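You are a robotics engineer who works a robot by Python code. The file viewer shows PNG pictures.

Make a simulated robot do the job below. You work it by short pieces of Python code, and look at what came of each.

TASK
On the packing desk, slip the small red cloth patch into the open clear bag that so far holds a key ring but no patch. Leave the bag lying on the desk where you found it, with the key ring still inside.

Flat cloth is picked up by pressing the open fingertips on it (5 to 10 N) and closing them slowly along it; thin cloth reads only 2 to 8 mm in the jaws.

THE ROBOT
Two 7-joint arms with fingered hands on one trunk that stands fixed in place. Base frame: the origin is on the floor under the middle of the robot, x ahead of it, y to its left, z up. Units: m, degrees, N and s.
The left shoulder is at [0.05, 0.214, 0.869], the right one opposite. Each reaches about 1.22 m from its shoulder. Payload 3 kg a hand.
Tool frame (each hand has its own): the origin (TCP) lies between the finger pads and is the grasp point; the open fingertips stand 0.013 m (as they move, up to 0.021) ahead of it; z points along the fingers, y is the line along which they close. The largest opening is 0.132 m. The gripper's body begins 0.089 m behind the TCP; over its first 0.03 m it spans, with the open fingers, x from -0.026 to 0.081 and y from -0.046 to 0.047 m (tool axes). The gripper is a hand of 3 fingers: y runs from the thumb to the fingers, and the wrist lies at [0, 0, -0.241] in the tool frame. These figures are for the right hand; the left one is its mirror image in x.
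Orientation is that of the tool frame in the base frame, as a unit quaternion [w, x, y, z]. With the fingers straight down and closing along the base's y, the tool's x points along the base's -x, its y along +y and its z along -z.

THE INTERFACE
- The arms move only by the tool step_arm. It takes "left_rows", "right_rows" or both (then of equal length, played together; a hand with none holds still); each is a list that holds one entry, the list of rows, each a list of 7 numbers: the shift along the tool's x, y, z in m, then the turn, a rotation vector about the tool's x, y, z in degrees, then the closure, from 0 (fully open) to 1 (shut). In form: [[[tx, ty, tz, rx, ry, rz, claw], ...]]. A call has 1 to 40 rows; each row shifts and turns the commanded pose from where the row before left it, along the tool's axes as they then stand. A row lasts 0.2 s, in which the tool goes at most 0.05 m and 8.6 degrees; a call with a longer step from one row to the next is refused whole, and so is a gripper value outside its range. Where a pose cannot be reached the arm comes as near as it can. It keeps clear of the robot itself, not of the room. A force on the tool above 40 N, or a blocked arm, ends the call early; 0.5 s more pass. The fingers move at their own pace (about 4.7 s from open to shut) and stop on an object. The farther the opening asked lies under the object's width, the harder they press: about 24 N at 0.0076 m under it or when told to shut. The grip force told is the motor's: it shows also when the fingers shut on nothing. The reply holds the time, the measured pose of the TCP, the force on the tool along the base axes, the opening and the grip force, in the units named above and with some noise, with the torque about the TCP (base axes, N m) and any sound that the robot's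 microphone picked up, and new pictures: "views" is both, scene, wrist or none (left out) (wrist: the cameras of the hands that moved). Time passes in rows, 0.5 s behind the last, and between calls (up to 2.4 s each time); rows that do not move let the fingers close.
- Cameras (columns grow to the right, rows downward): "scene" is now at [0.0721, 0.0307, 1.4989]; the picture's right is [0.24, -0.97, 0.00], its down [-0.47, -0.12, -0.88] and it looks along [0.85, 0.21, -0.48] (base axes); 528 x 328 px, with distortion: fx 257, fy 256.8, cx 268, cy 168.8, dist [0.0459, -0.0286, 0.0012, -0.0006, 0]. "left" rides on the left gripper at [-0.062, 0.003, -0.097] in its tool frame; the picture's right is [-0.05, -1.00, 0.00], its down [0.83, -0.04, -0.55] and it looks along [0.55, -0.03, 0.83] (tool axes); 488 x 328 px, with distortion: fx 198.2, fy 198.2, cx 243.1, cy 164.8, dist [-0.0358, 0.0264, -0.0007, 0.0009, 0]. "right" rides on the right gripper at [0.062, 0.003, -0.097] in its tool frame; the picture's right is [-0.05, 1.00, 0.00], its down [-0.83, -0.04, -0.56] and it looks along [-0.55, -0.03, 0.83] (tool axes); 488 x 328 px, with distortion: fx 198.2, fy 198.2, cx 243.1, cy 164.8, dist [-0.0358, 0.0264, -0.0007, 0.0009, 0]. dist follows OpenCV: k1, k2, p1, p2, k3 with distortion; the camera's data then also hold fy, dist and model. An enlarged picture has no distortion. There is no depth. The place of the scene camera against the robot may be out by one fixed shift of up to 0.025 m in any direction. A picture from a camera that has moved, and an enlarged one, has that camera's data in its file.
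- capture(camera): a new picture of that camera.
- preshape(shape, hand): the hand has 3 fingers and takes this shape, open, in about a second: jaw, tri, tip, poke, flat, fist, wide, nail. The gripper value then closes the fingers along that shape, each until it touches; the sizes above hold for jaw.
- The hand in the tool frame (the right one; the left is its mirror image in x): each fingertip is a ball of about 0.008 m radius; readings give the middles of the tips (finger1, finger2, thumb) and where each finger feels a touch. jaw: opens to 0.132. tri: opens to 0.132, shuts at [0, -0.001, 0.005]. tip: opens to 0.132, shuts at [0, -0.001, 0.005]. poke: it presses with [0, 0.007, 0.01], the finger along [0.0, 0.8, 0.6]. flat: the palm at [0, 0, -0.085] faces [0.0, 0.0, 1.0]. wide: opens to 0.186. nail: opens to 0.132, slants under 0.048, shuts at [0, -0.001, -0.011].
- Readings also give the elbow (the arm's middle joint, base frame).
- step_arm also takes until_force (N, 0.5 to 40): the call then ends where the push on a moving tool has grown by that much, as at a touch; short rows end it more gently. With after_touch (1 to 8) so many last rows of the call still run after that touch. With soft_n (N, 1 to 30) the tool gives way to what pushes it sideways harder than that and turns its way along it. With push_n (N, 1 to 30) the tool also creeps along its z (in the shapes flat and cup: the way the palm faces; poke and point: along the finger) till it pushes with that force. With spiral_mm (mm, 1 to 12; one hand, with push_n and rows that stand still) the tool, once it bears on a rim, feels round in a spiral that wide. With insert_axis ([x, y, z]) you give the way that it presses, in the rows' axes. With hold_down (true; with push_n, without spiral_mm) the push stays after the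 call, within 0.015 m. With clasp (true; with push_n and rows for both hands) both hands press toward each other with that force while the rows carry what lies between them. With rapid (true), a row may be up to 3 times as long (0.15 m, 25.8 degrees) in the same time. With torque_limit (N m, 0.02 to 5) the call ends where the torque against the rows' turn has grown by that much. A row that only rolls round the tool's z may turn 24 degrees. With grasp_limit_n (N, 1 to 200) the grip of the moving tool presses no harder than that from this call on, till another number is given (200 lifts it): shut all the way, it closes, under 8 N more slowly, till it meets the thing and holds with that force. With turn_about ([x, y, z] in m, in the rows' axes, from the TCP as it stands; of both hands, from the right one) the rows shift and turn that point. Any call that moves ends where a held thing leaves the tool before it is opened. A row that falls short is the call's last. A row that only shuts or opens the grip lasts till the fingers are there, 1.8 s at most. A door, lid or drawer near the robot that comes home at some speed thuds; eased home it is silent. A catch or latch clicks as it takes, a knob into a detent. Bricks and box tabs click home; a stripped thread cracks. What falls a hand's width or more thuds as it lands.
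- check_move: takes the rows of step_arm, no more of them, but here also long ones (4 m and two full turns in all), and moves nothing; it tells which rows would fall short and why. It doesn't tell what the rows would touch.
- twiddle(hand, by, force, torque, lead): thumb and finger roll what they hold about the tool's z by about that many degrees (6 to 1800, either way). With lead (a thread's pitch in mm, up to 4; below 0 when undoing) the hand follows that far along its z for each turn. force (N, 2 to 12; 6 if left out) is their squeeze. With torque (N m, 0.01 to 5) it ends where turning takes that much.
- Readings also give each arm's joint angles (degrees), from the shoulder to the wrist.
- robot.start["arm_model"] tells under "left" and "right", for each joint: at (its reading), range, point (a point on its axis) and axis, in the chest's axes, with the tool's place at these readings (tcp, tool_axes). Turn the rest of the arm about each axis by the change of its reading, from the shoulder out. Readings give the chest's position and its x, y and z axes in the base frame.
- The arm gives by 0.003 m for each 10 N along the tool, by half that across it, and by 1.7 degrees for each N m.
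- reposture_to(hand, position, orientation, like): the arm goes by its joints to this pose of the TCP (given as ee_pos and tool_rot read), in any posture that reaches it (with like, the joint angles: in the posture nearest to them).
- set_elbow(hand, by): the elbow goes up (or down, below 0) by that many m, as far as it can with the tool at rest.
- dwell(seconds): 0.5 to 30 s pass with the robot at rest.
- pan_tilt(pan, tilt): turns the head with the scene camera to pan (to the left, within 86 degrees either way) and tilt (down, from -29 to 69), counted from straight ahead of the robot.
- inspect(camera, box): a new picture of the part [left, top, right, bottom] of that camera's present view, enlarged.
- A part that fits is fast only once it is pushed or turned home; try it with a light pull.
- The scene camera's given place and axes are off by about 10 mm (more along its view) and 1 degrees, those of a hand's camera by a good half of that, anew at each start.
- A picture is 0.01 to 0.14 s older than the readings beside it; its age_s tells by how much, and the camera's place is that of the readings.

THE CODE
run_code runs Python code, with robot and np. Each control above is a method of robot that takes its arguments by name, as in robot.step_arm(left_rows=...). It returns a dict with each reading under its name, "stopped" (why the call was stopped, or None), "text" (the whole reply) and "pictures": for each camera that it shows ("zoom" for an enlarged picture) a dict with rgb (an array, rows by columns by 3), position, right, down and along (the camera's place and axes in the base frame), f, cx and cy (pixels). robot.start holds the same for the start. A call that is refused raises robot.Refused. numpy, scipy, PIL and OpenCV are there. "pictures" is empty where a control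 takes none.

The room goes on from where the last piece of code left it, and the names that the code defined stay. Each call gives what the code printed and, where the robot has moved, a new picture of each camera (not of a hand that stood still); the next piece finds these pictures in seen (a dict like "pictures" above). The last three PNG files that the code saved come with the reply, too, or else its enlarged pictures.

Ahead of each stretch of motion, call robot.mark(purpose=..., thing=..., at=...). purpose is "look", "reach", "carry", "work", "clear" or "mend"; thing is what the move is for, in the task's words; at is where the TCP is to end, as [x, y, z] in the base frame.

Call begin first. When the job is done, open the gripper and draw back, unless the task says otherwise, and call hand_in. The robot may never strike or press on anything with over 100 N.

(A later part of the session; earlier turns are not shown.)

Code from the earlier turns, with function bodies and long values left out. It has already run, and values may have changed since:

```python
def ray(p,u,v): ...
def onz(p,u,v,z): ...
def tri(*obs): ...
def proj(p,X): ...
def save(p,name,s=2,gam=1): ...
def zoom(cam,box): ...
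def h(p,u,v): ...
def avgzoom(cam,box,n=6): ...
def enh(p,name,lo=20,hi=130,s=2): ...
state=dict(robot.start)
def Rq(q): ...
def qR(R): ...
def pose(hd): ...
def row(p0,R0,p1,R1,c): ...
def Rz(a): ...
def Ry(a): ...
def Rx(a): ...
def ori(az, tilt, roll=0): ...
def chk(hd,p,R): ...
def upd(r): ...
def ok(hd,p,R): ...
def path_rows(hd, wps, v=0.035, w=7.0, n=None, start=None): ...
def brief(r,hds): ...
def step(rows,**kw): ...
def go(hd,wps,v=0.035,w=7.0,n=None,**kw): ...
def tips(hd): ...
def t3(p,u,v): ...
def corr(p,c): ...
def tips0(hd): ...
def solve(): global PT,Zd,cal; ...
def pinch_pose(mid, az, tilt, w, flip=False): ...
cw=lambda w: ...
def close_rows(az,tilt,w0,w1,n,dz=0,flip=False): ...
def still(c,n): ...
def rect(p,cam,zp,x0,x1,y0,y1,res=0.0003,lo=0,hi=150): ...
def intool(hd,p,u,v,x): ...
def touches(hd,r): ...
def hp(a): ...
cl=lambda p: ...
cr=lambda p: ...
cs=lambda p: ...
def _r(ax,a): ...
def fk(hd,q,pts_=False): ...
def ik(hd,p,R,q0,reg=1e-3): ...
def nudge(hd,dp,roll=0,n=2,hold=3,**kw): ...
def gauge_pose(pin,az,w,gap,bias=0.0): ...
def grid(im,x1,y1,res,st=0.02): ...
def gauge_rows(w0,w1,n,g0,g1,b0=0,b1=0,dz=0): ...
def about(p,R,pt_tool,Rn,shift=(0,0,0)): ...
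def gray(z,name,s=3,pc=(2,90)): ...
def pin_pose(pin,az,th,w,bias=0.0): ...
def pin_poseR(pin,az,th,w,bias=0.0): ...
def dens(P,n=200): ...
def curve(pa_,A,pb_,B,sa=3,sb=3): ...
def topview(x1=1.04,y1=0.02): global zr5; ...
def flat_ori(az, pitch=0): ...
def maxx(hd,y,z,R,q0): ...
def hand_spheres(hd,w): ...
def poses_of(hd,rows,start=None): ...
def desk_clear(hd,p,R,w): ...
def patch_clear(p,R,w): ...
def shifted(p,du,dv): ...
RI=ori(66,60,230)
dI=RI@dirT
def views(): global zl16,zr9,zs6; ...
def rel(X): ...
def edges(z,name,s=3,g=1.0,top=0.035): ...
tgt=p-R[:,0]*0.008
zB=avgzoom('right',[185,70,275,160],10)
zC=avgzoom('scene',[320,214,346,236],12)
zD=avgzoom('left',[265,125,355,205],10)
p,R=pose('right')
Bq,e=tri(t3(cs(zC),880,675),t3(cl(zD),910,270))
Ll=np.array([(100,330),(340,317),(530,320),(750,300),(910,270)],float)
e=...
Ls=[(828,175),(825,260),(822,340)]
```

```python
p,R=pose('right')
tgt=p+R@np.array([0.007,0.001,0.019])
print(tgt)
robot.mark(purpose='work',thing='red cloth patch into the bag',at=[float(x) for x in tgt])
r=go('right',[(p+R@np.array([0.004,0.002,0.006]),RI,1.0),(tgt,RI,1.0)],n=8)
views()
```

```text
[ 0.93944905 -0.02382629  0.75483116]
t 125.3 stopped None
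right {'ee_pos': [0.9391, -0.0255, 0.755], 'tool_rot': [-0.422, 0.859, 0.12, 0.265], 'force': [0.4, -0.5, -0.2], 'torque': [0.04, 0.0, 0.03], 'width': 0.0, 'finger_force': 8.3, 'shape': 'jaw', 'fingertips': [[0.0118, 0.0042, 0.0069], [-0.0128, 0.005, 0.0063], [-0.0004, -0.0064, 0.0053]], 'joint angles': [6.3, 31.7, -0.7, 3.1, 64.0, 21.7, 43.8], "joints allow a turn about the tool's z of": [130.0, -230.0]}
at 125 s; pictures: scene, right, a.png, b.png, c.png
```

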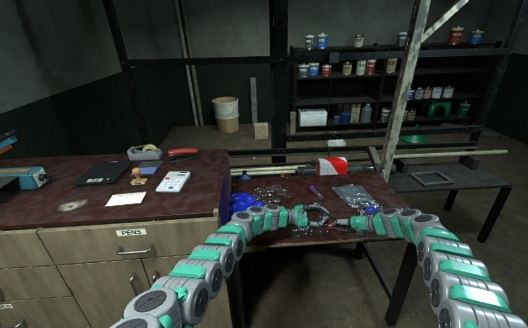

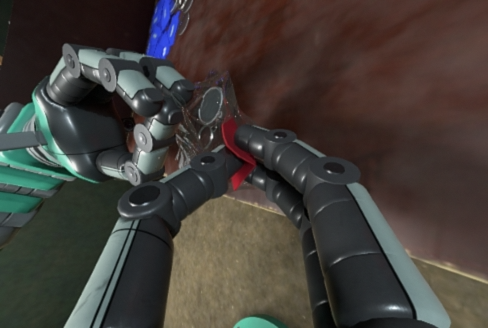

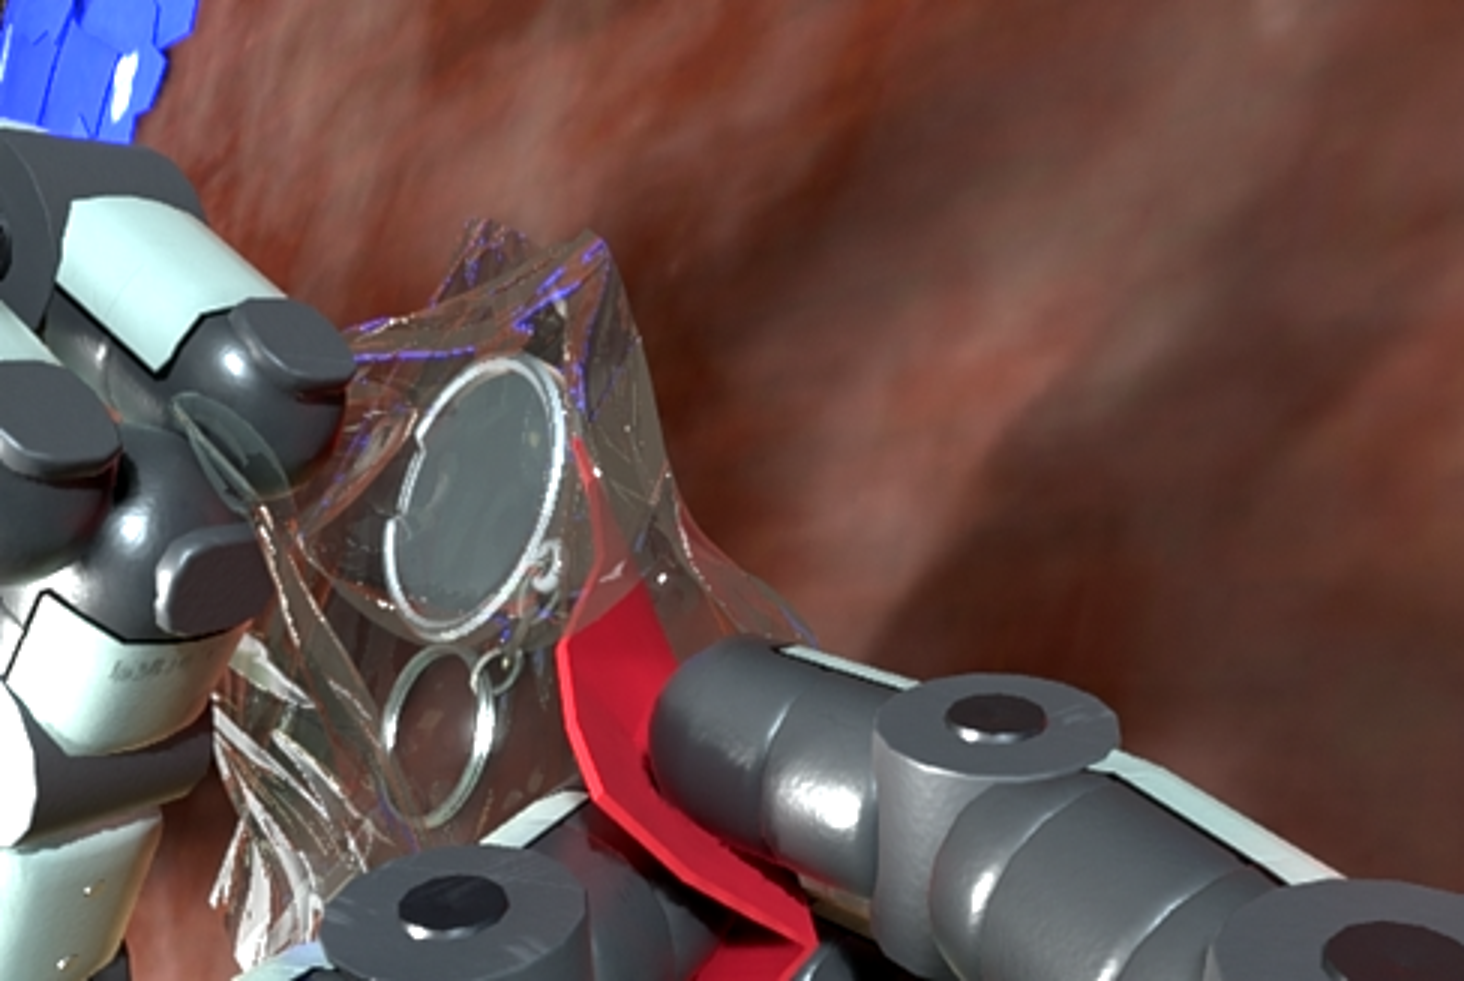

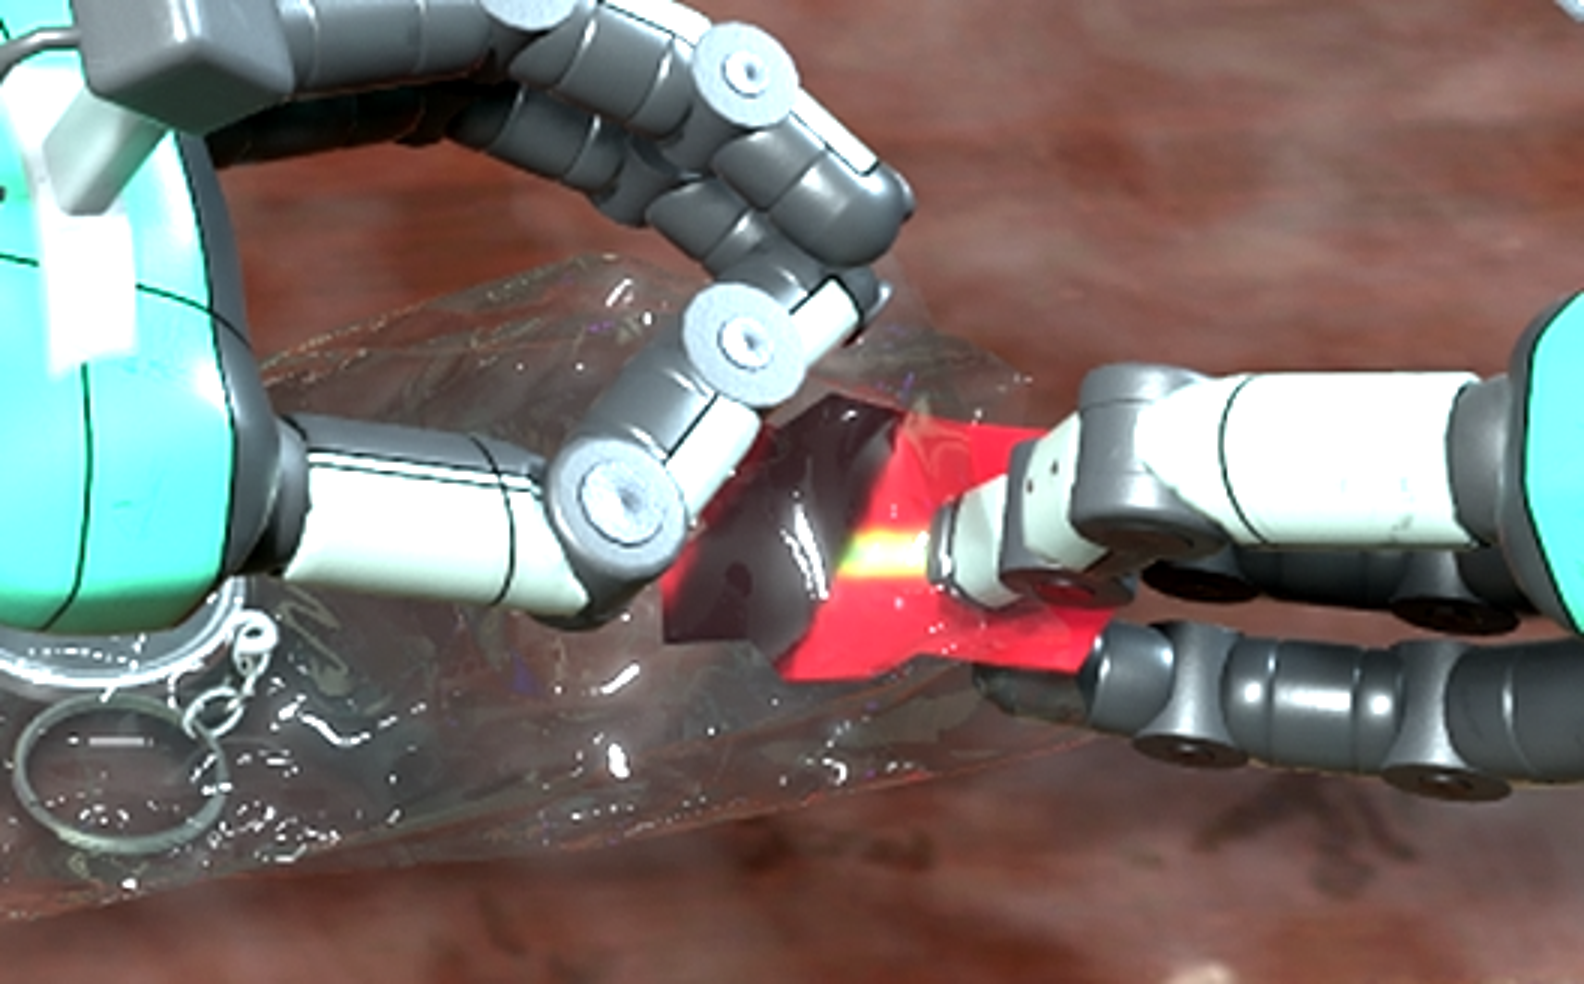

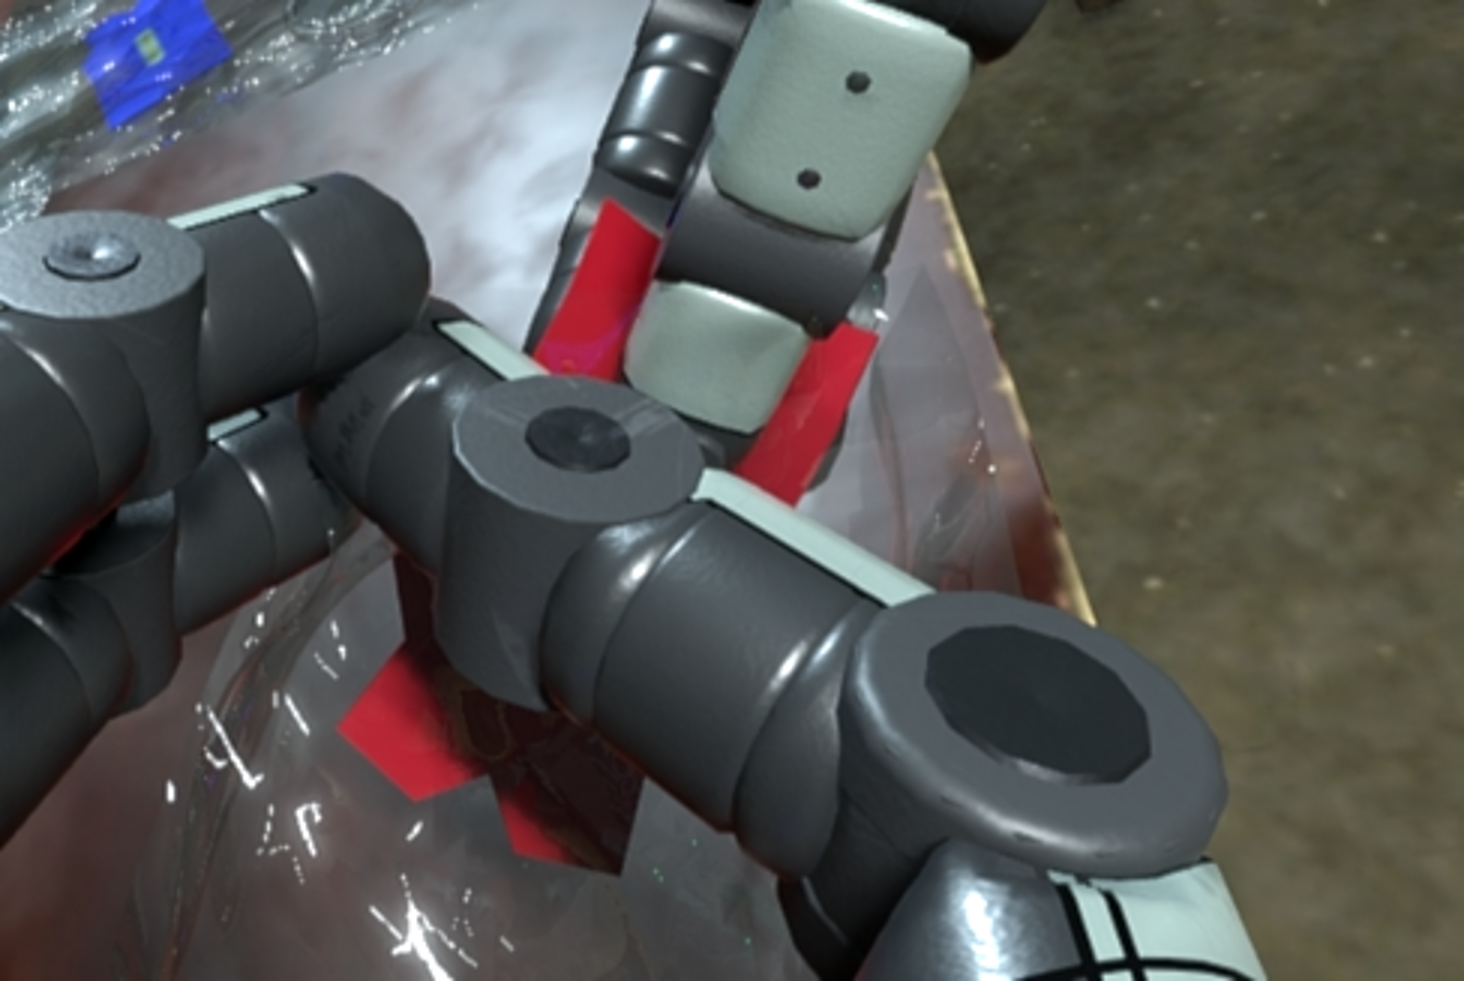

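```python
zB=avgzoom('right',[185,85,275,175],10); enh(zB,'a.png',20,110,s=3)
zC=avgzoom('scene',[320,214,346,236],12); enh(zC,'b.png',25,120,s=3)
zD=avgzoom('left',[255,125,345,205],10); enh(zD,'c.png',30,170,s=3)
```

```text
at 125 s; pictures: a.png, b.png, c.png
```

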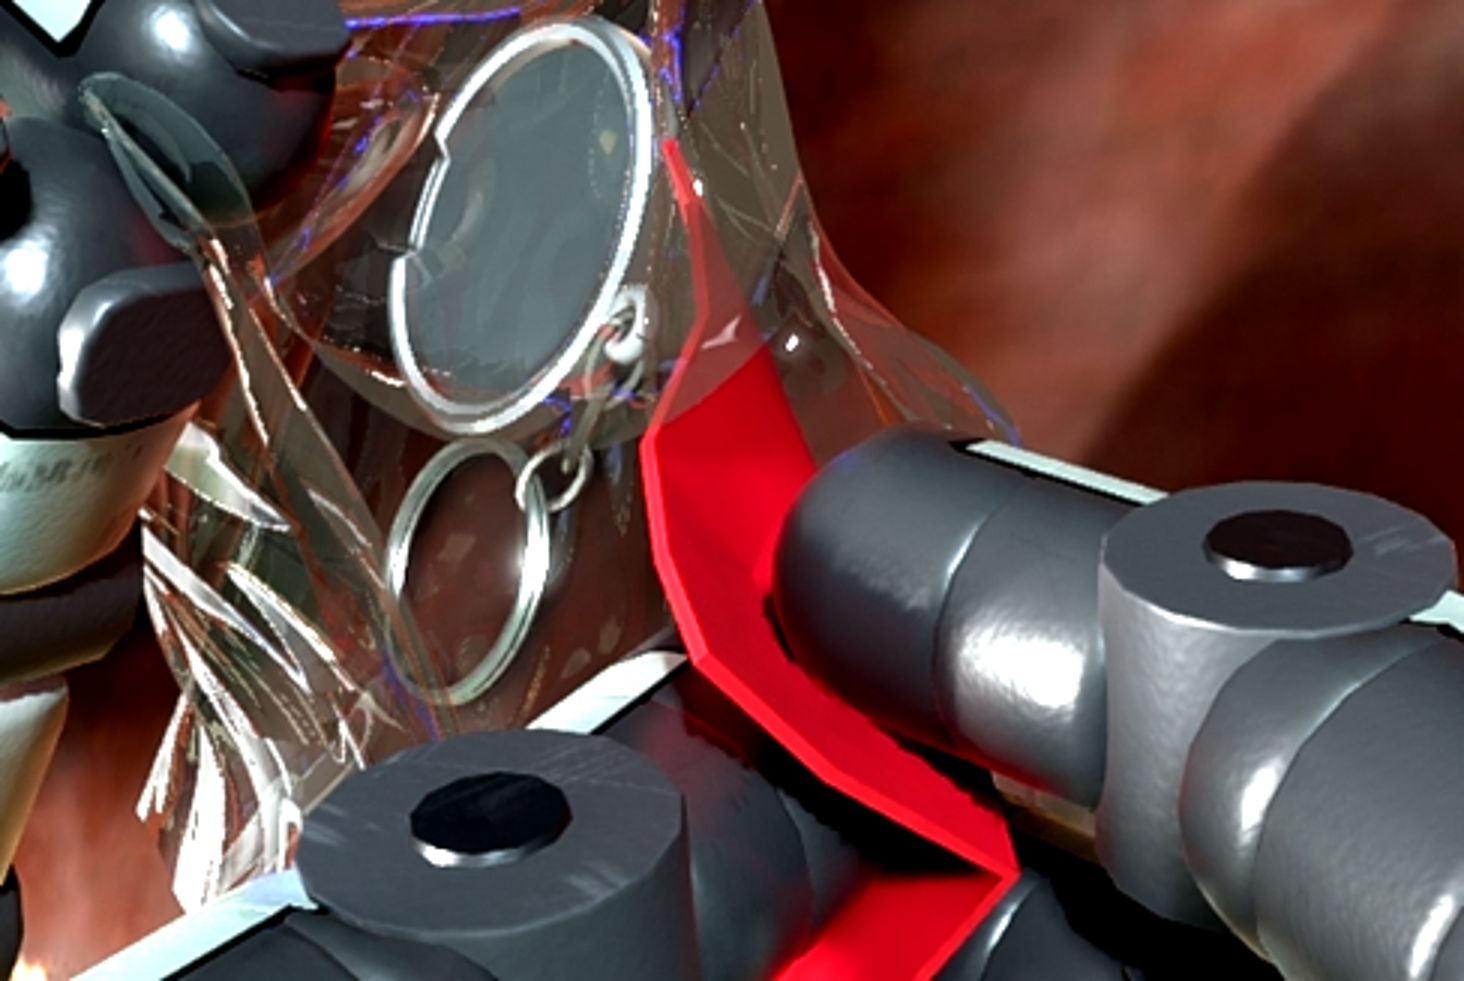

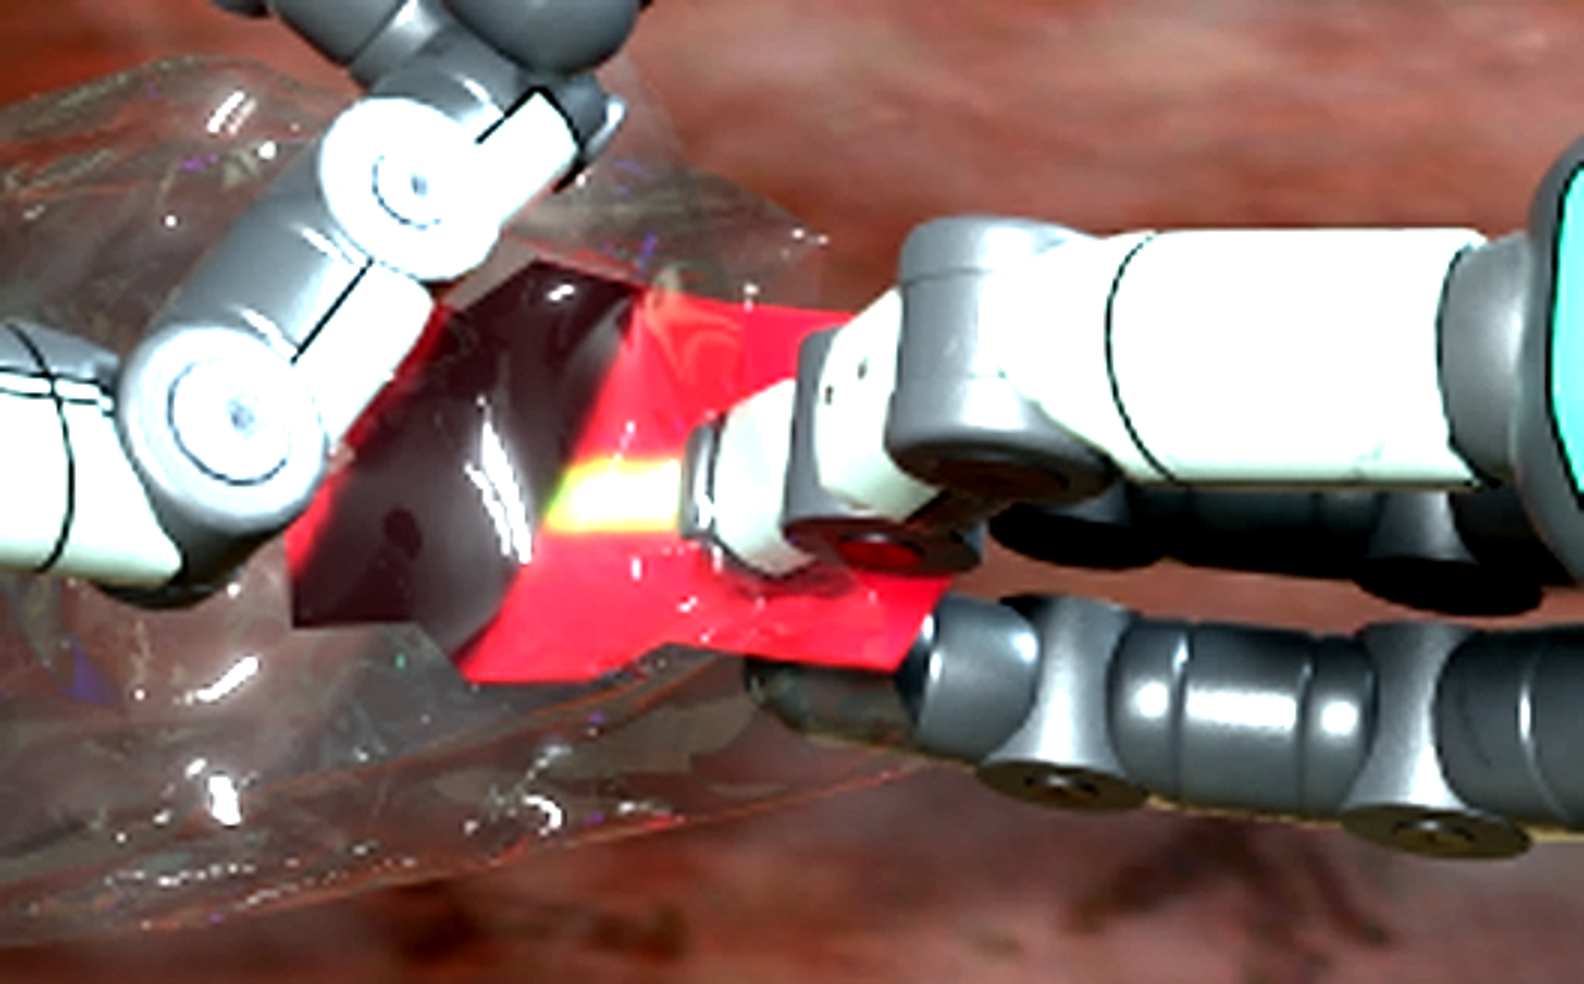

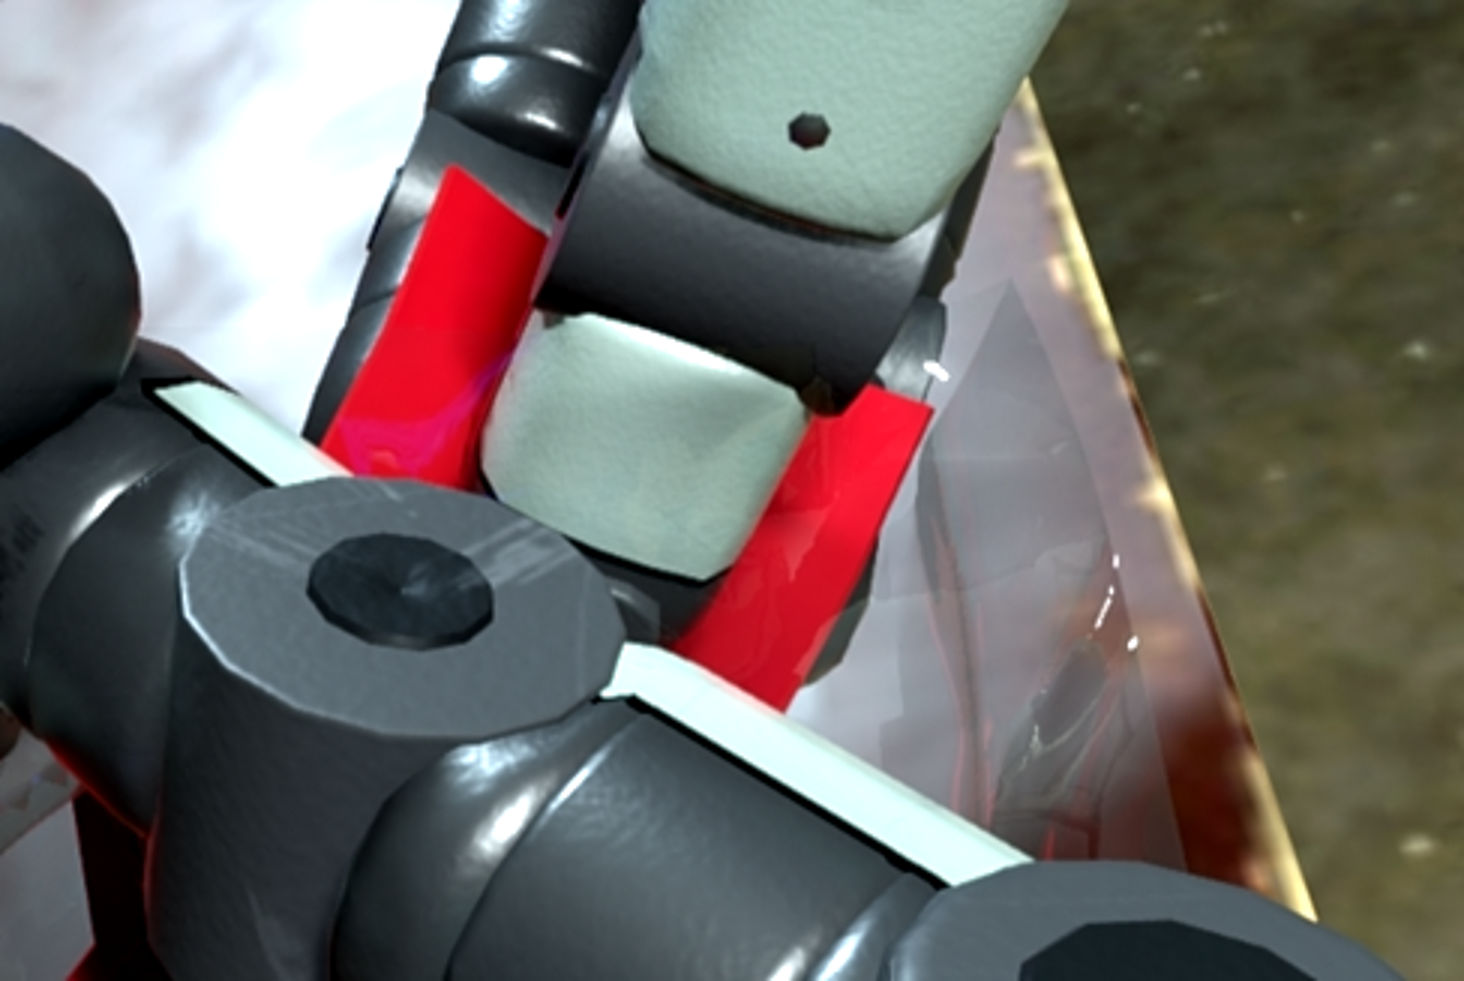

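```python
p,R=pose('right')
tgt=p+np.array([0.001,0.0125,-0.005])
print(tgt,R.T@(tgt-p))
robot.mark(purpose='work',thing='red cloth patch into the bag',at=[float(x) for x in tgt])
RI2=ori(66,59,236)
r=go('right',[(tgt,RI2,1.0)],n=6)
views()
```

```text
[ 0.9401 -0.013   0.75  ] [-0.00216888 -0.00395614  0.01272379]
t 127.0 stopped None
right {'ee_pos': [0.94, -0.0132, 0.7492], 'tool_rot': [-0.43, 0.867, 0.076, 0.24], 'force': [0.0, -0.2, 0.5], 'torque': [0.0, 0.0, 0.03], 'width': 0.0, 'finger_force': 8.0, 'shape': 'jaw', 'fingertips': [[0.0118, 0.0042, 0.0069], [-0.0128, 0.005, 0.0063], [-0.0001, -0.0069, 0.0048]], 'joint angles': [4.3, 31.9, 0.0, 2.7, 63.0, 21.6, 51.0], "joints allow a turn about the tool's z of": [120.0, -240.0]}
at 127 s; pictures: scene, right, a.png, b.png, c.png
```

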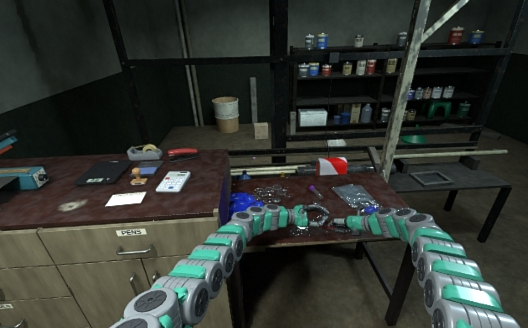

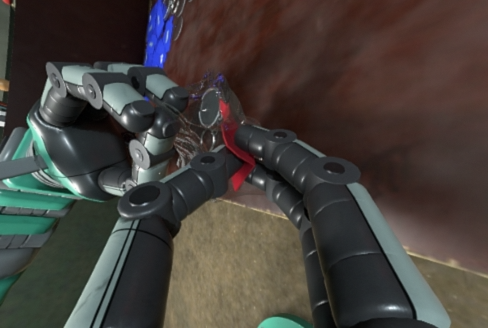

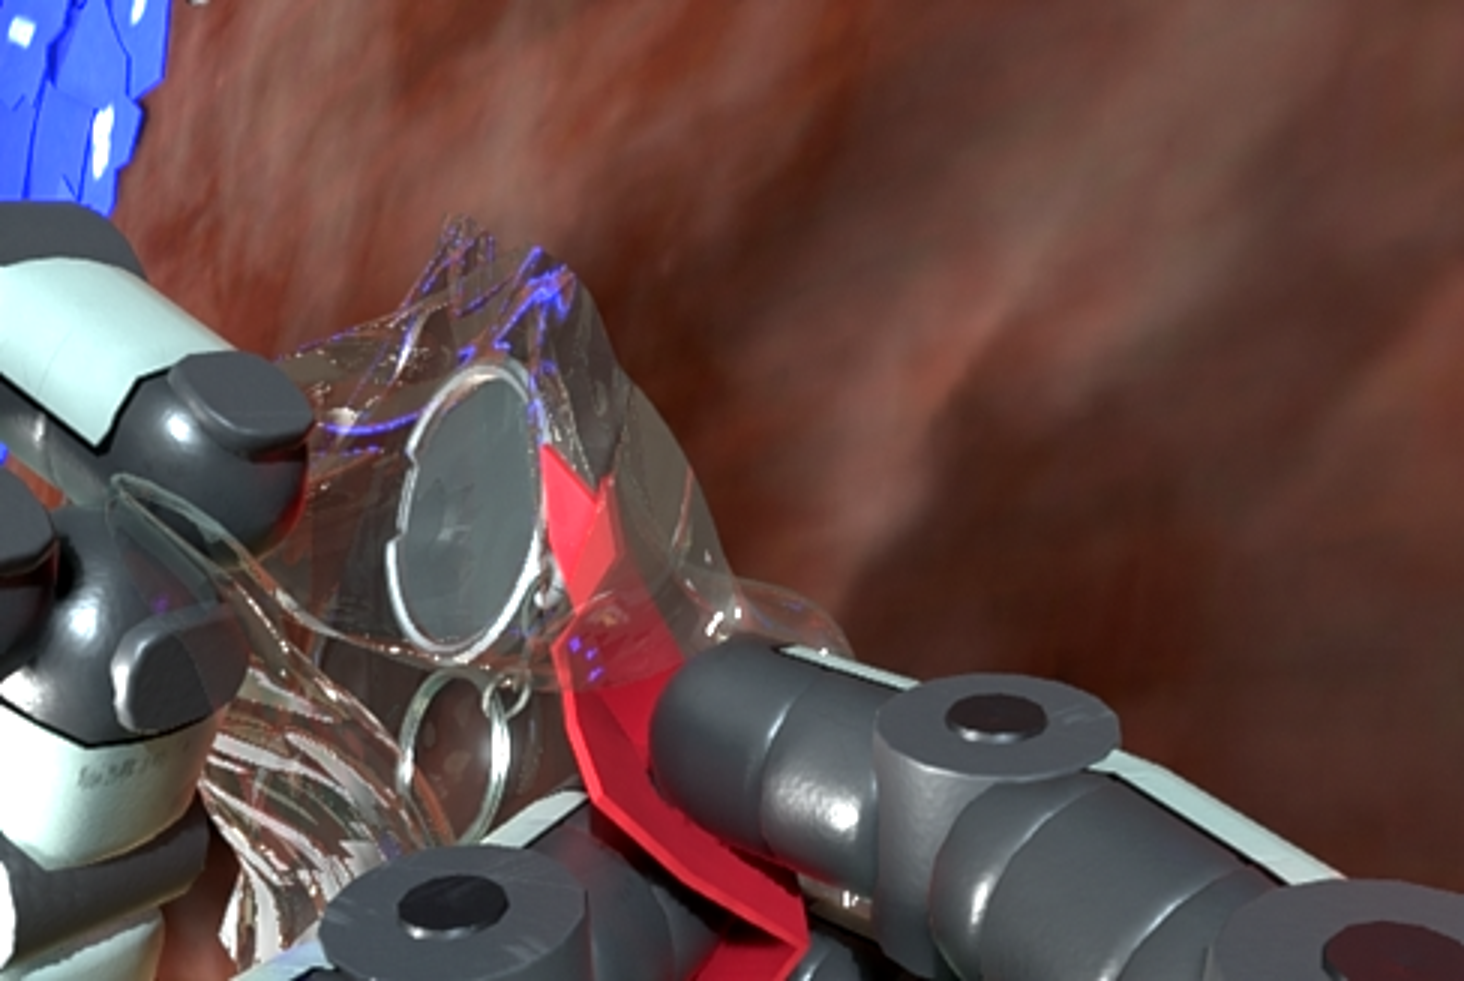

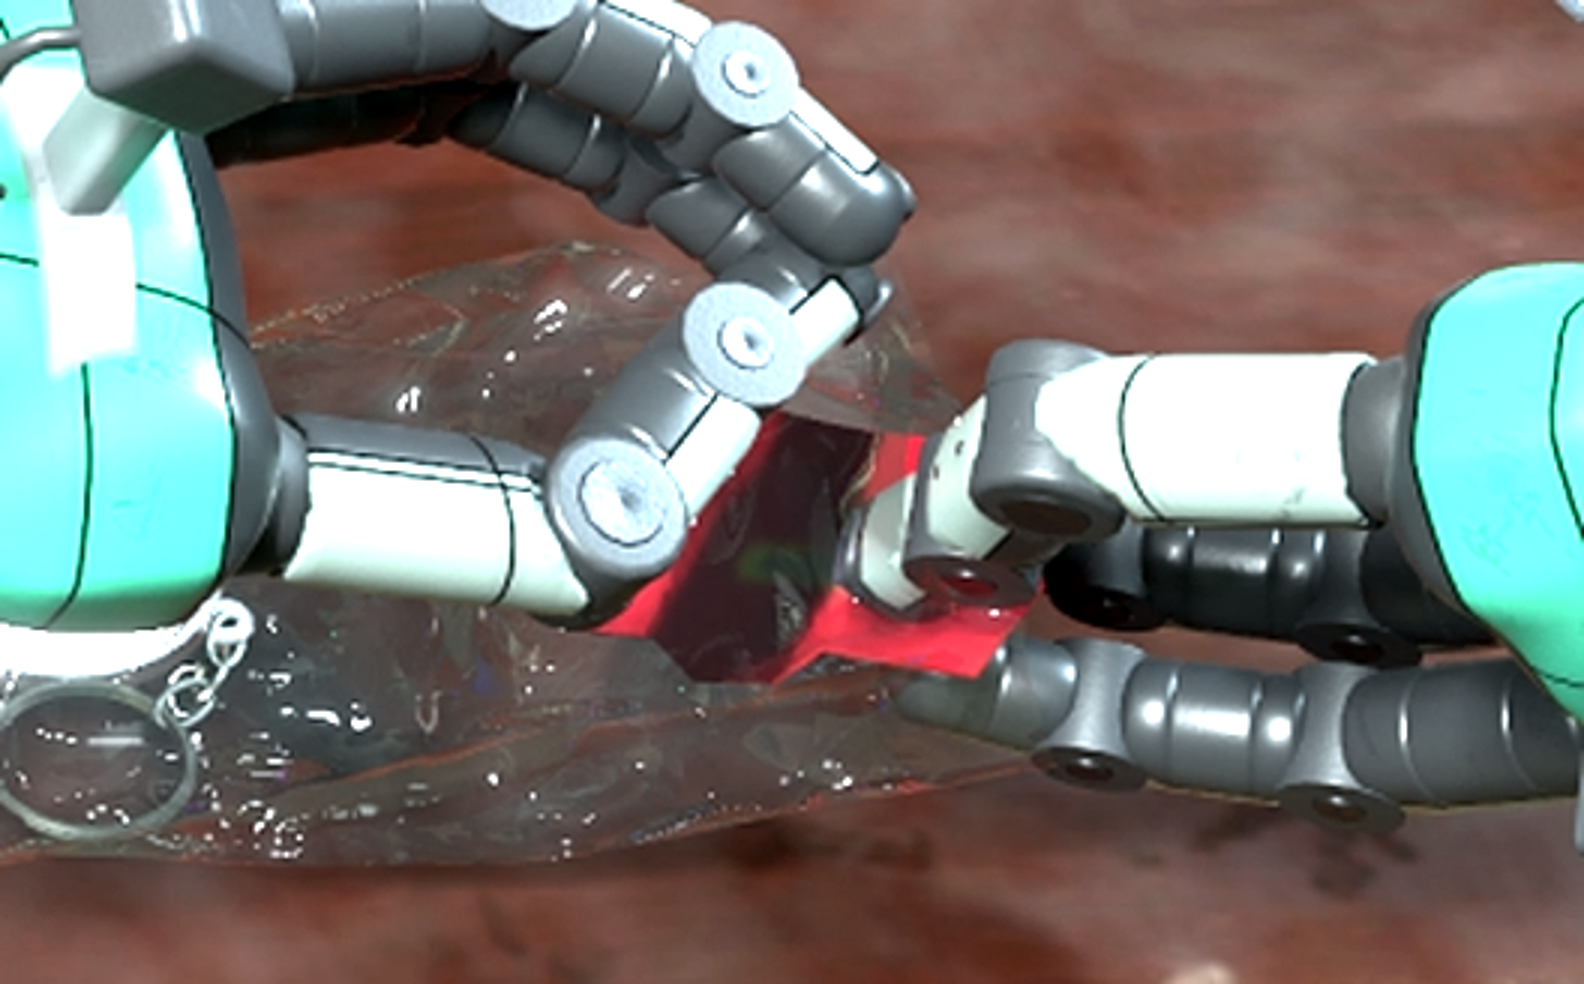

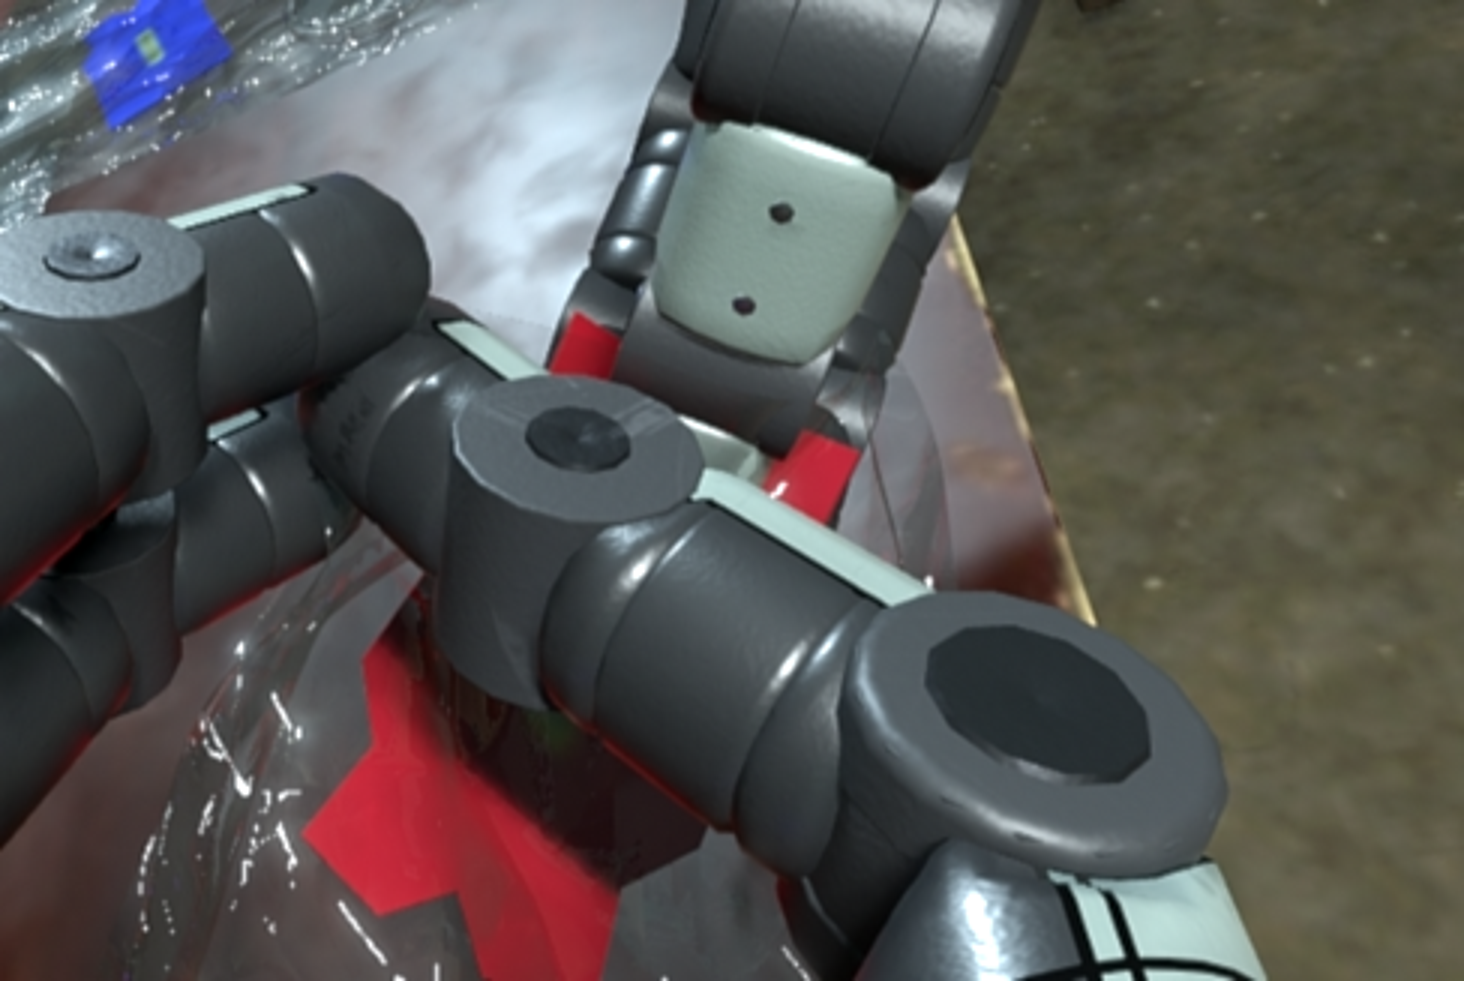

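```python
p,R=pose('right')
c=cw(0.013); print(c)
robot.mark(purpose='clear',thing='red cloth patch',at=[float(x) for x in p-R[:,2]*0.05])
rows=[[0,0.0004,-0.0015,0,0,0,c]]*4+still(c,2)
r=step({'right':rows})
print(touches('right',r))
views()
```

```text
0.9015151515151515
t 128.2 stopped None
right {'ee_pos': [0.9386, -0.0188, 0.7502], 'tool_rot': [-0.43, 0.867, 0.076, 0.24], 'force': [-1.1, -0.6, -0.9], 'mean force': [-0.22, -0.2, -0.08], 'torque': [-0.02, -0.01, 0.03], 'width': 0.014, 'finger_force': 0.0, 'shape': 'jaw', 'fingertips': [[0.0124, 0.0155, 0.0046], [-0.0125, 0.0154, 0.0045], [0.0006, -0.0158, 0.0037]], 'joint angles': [4.6, 31.7, 0.1, 3.0, 63.2, 21.6, 50.2], "joints allow a turn about the tool's z of": [120.0, -240.0]}
[]
at 128 s; pictures: scene, right, a.png, b.png, c.png
```

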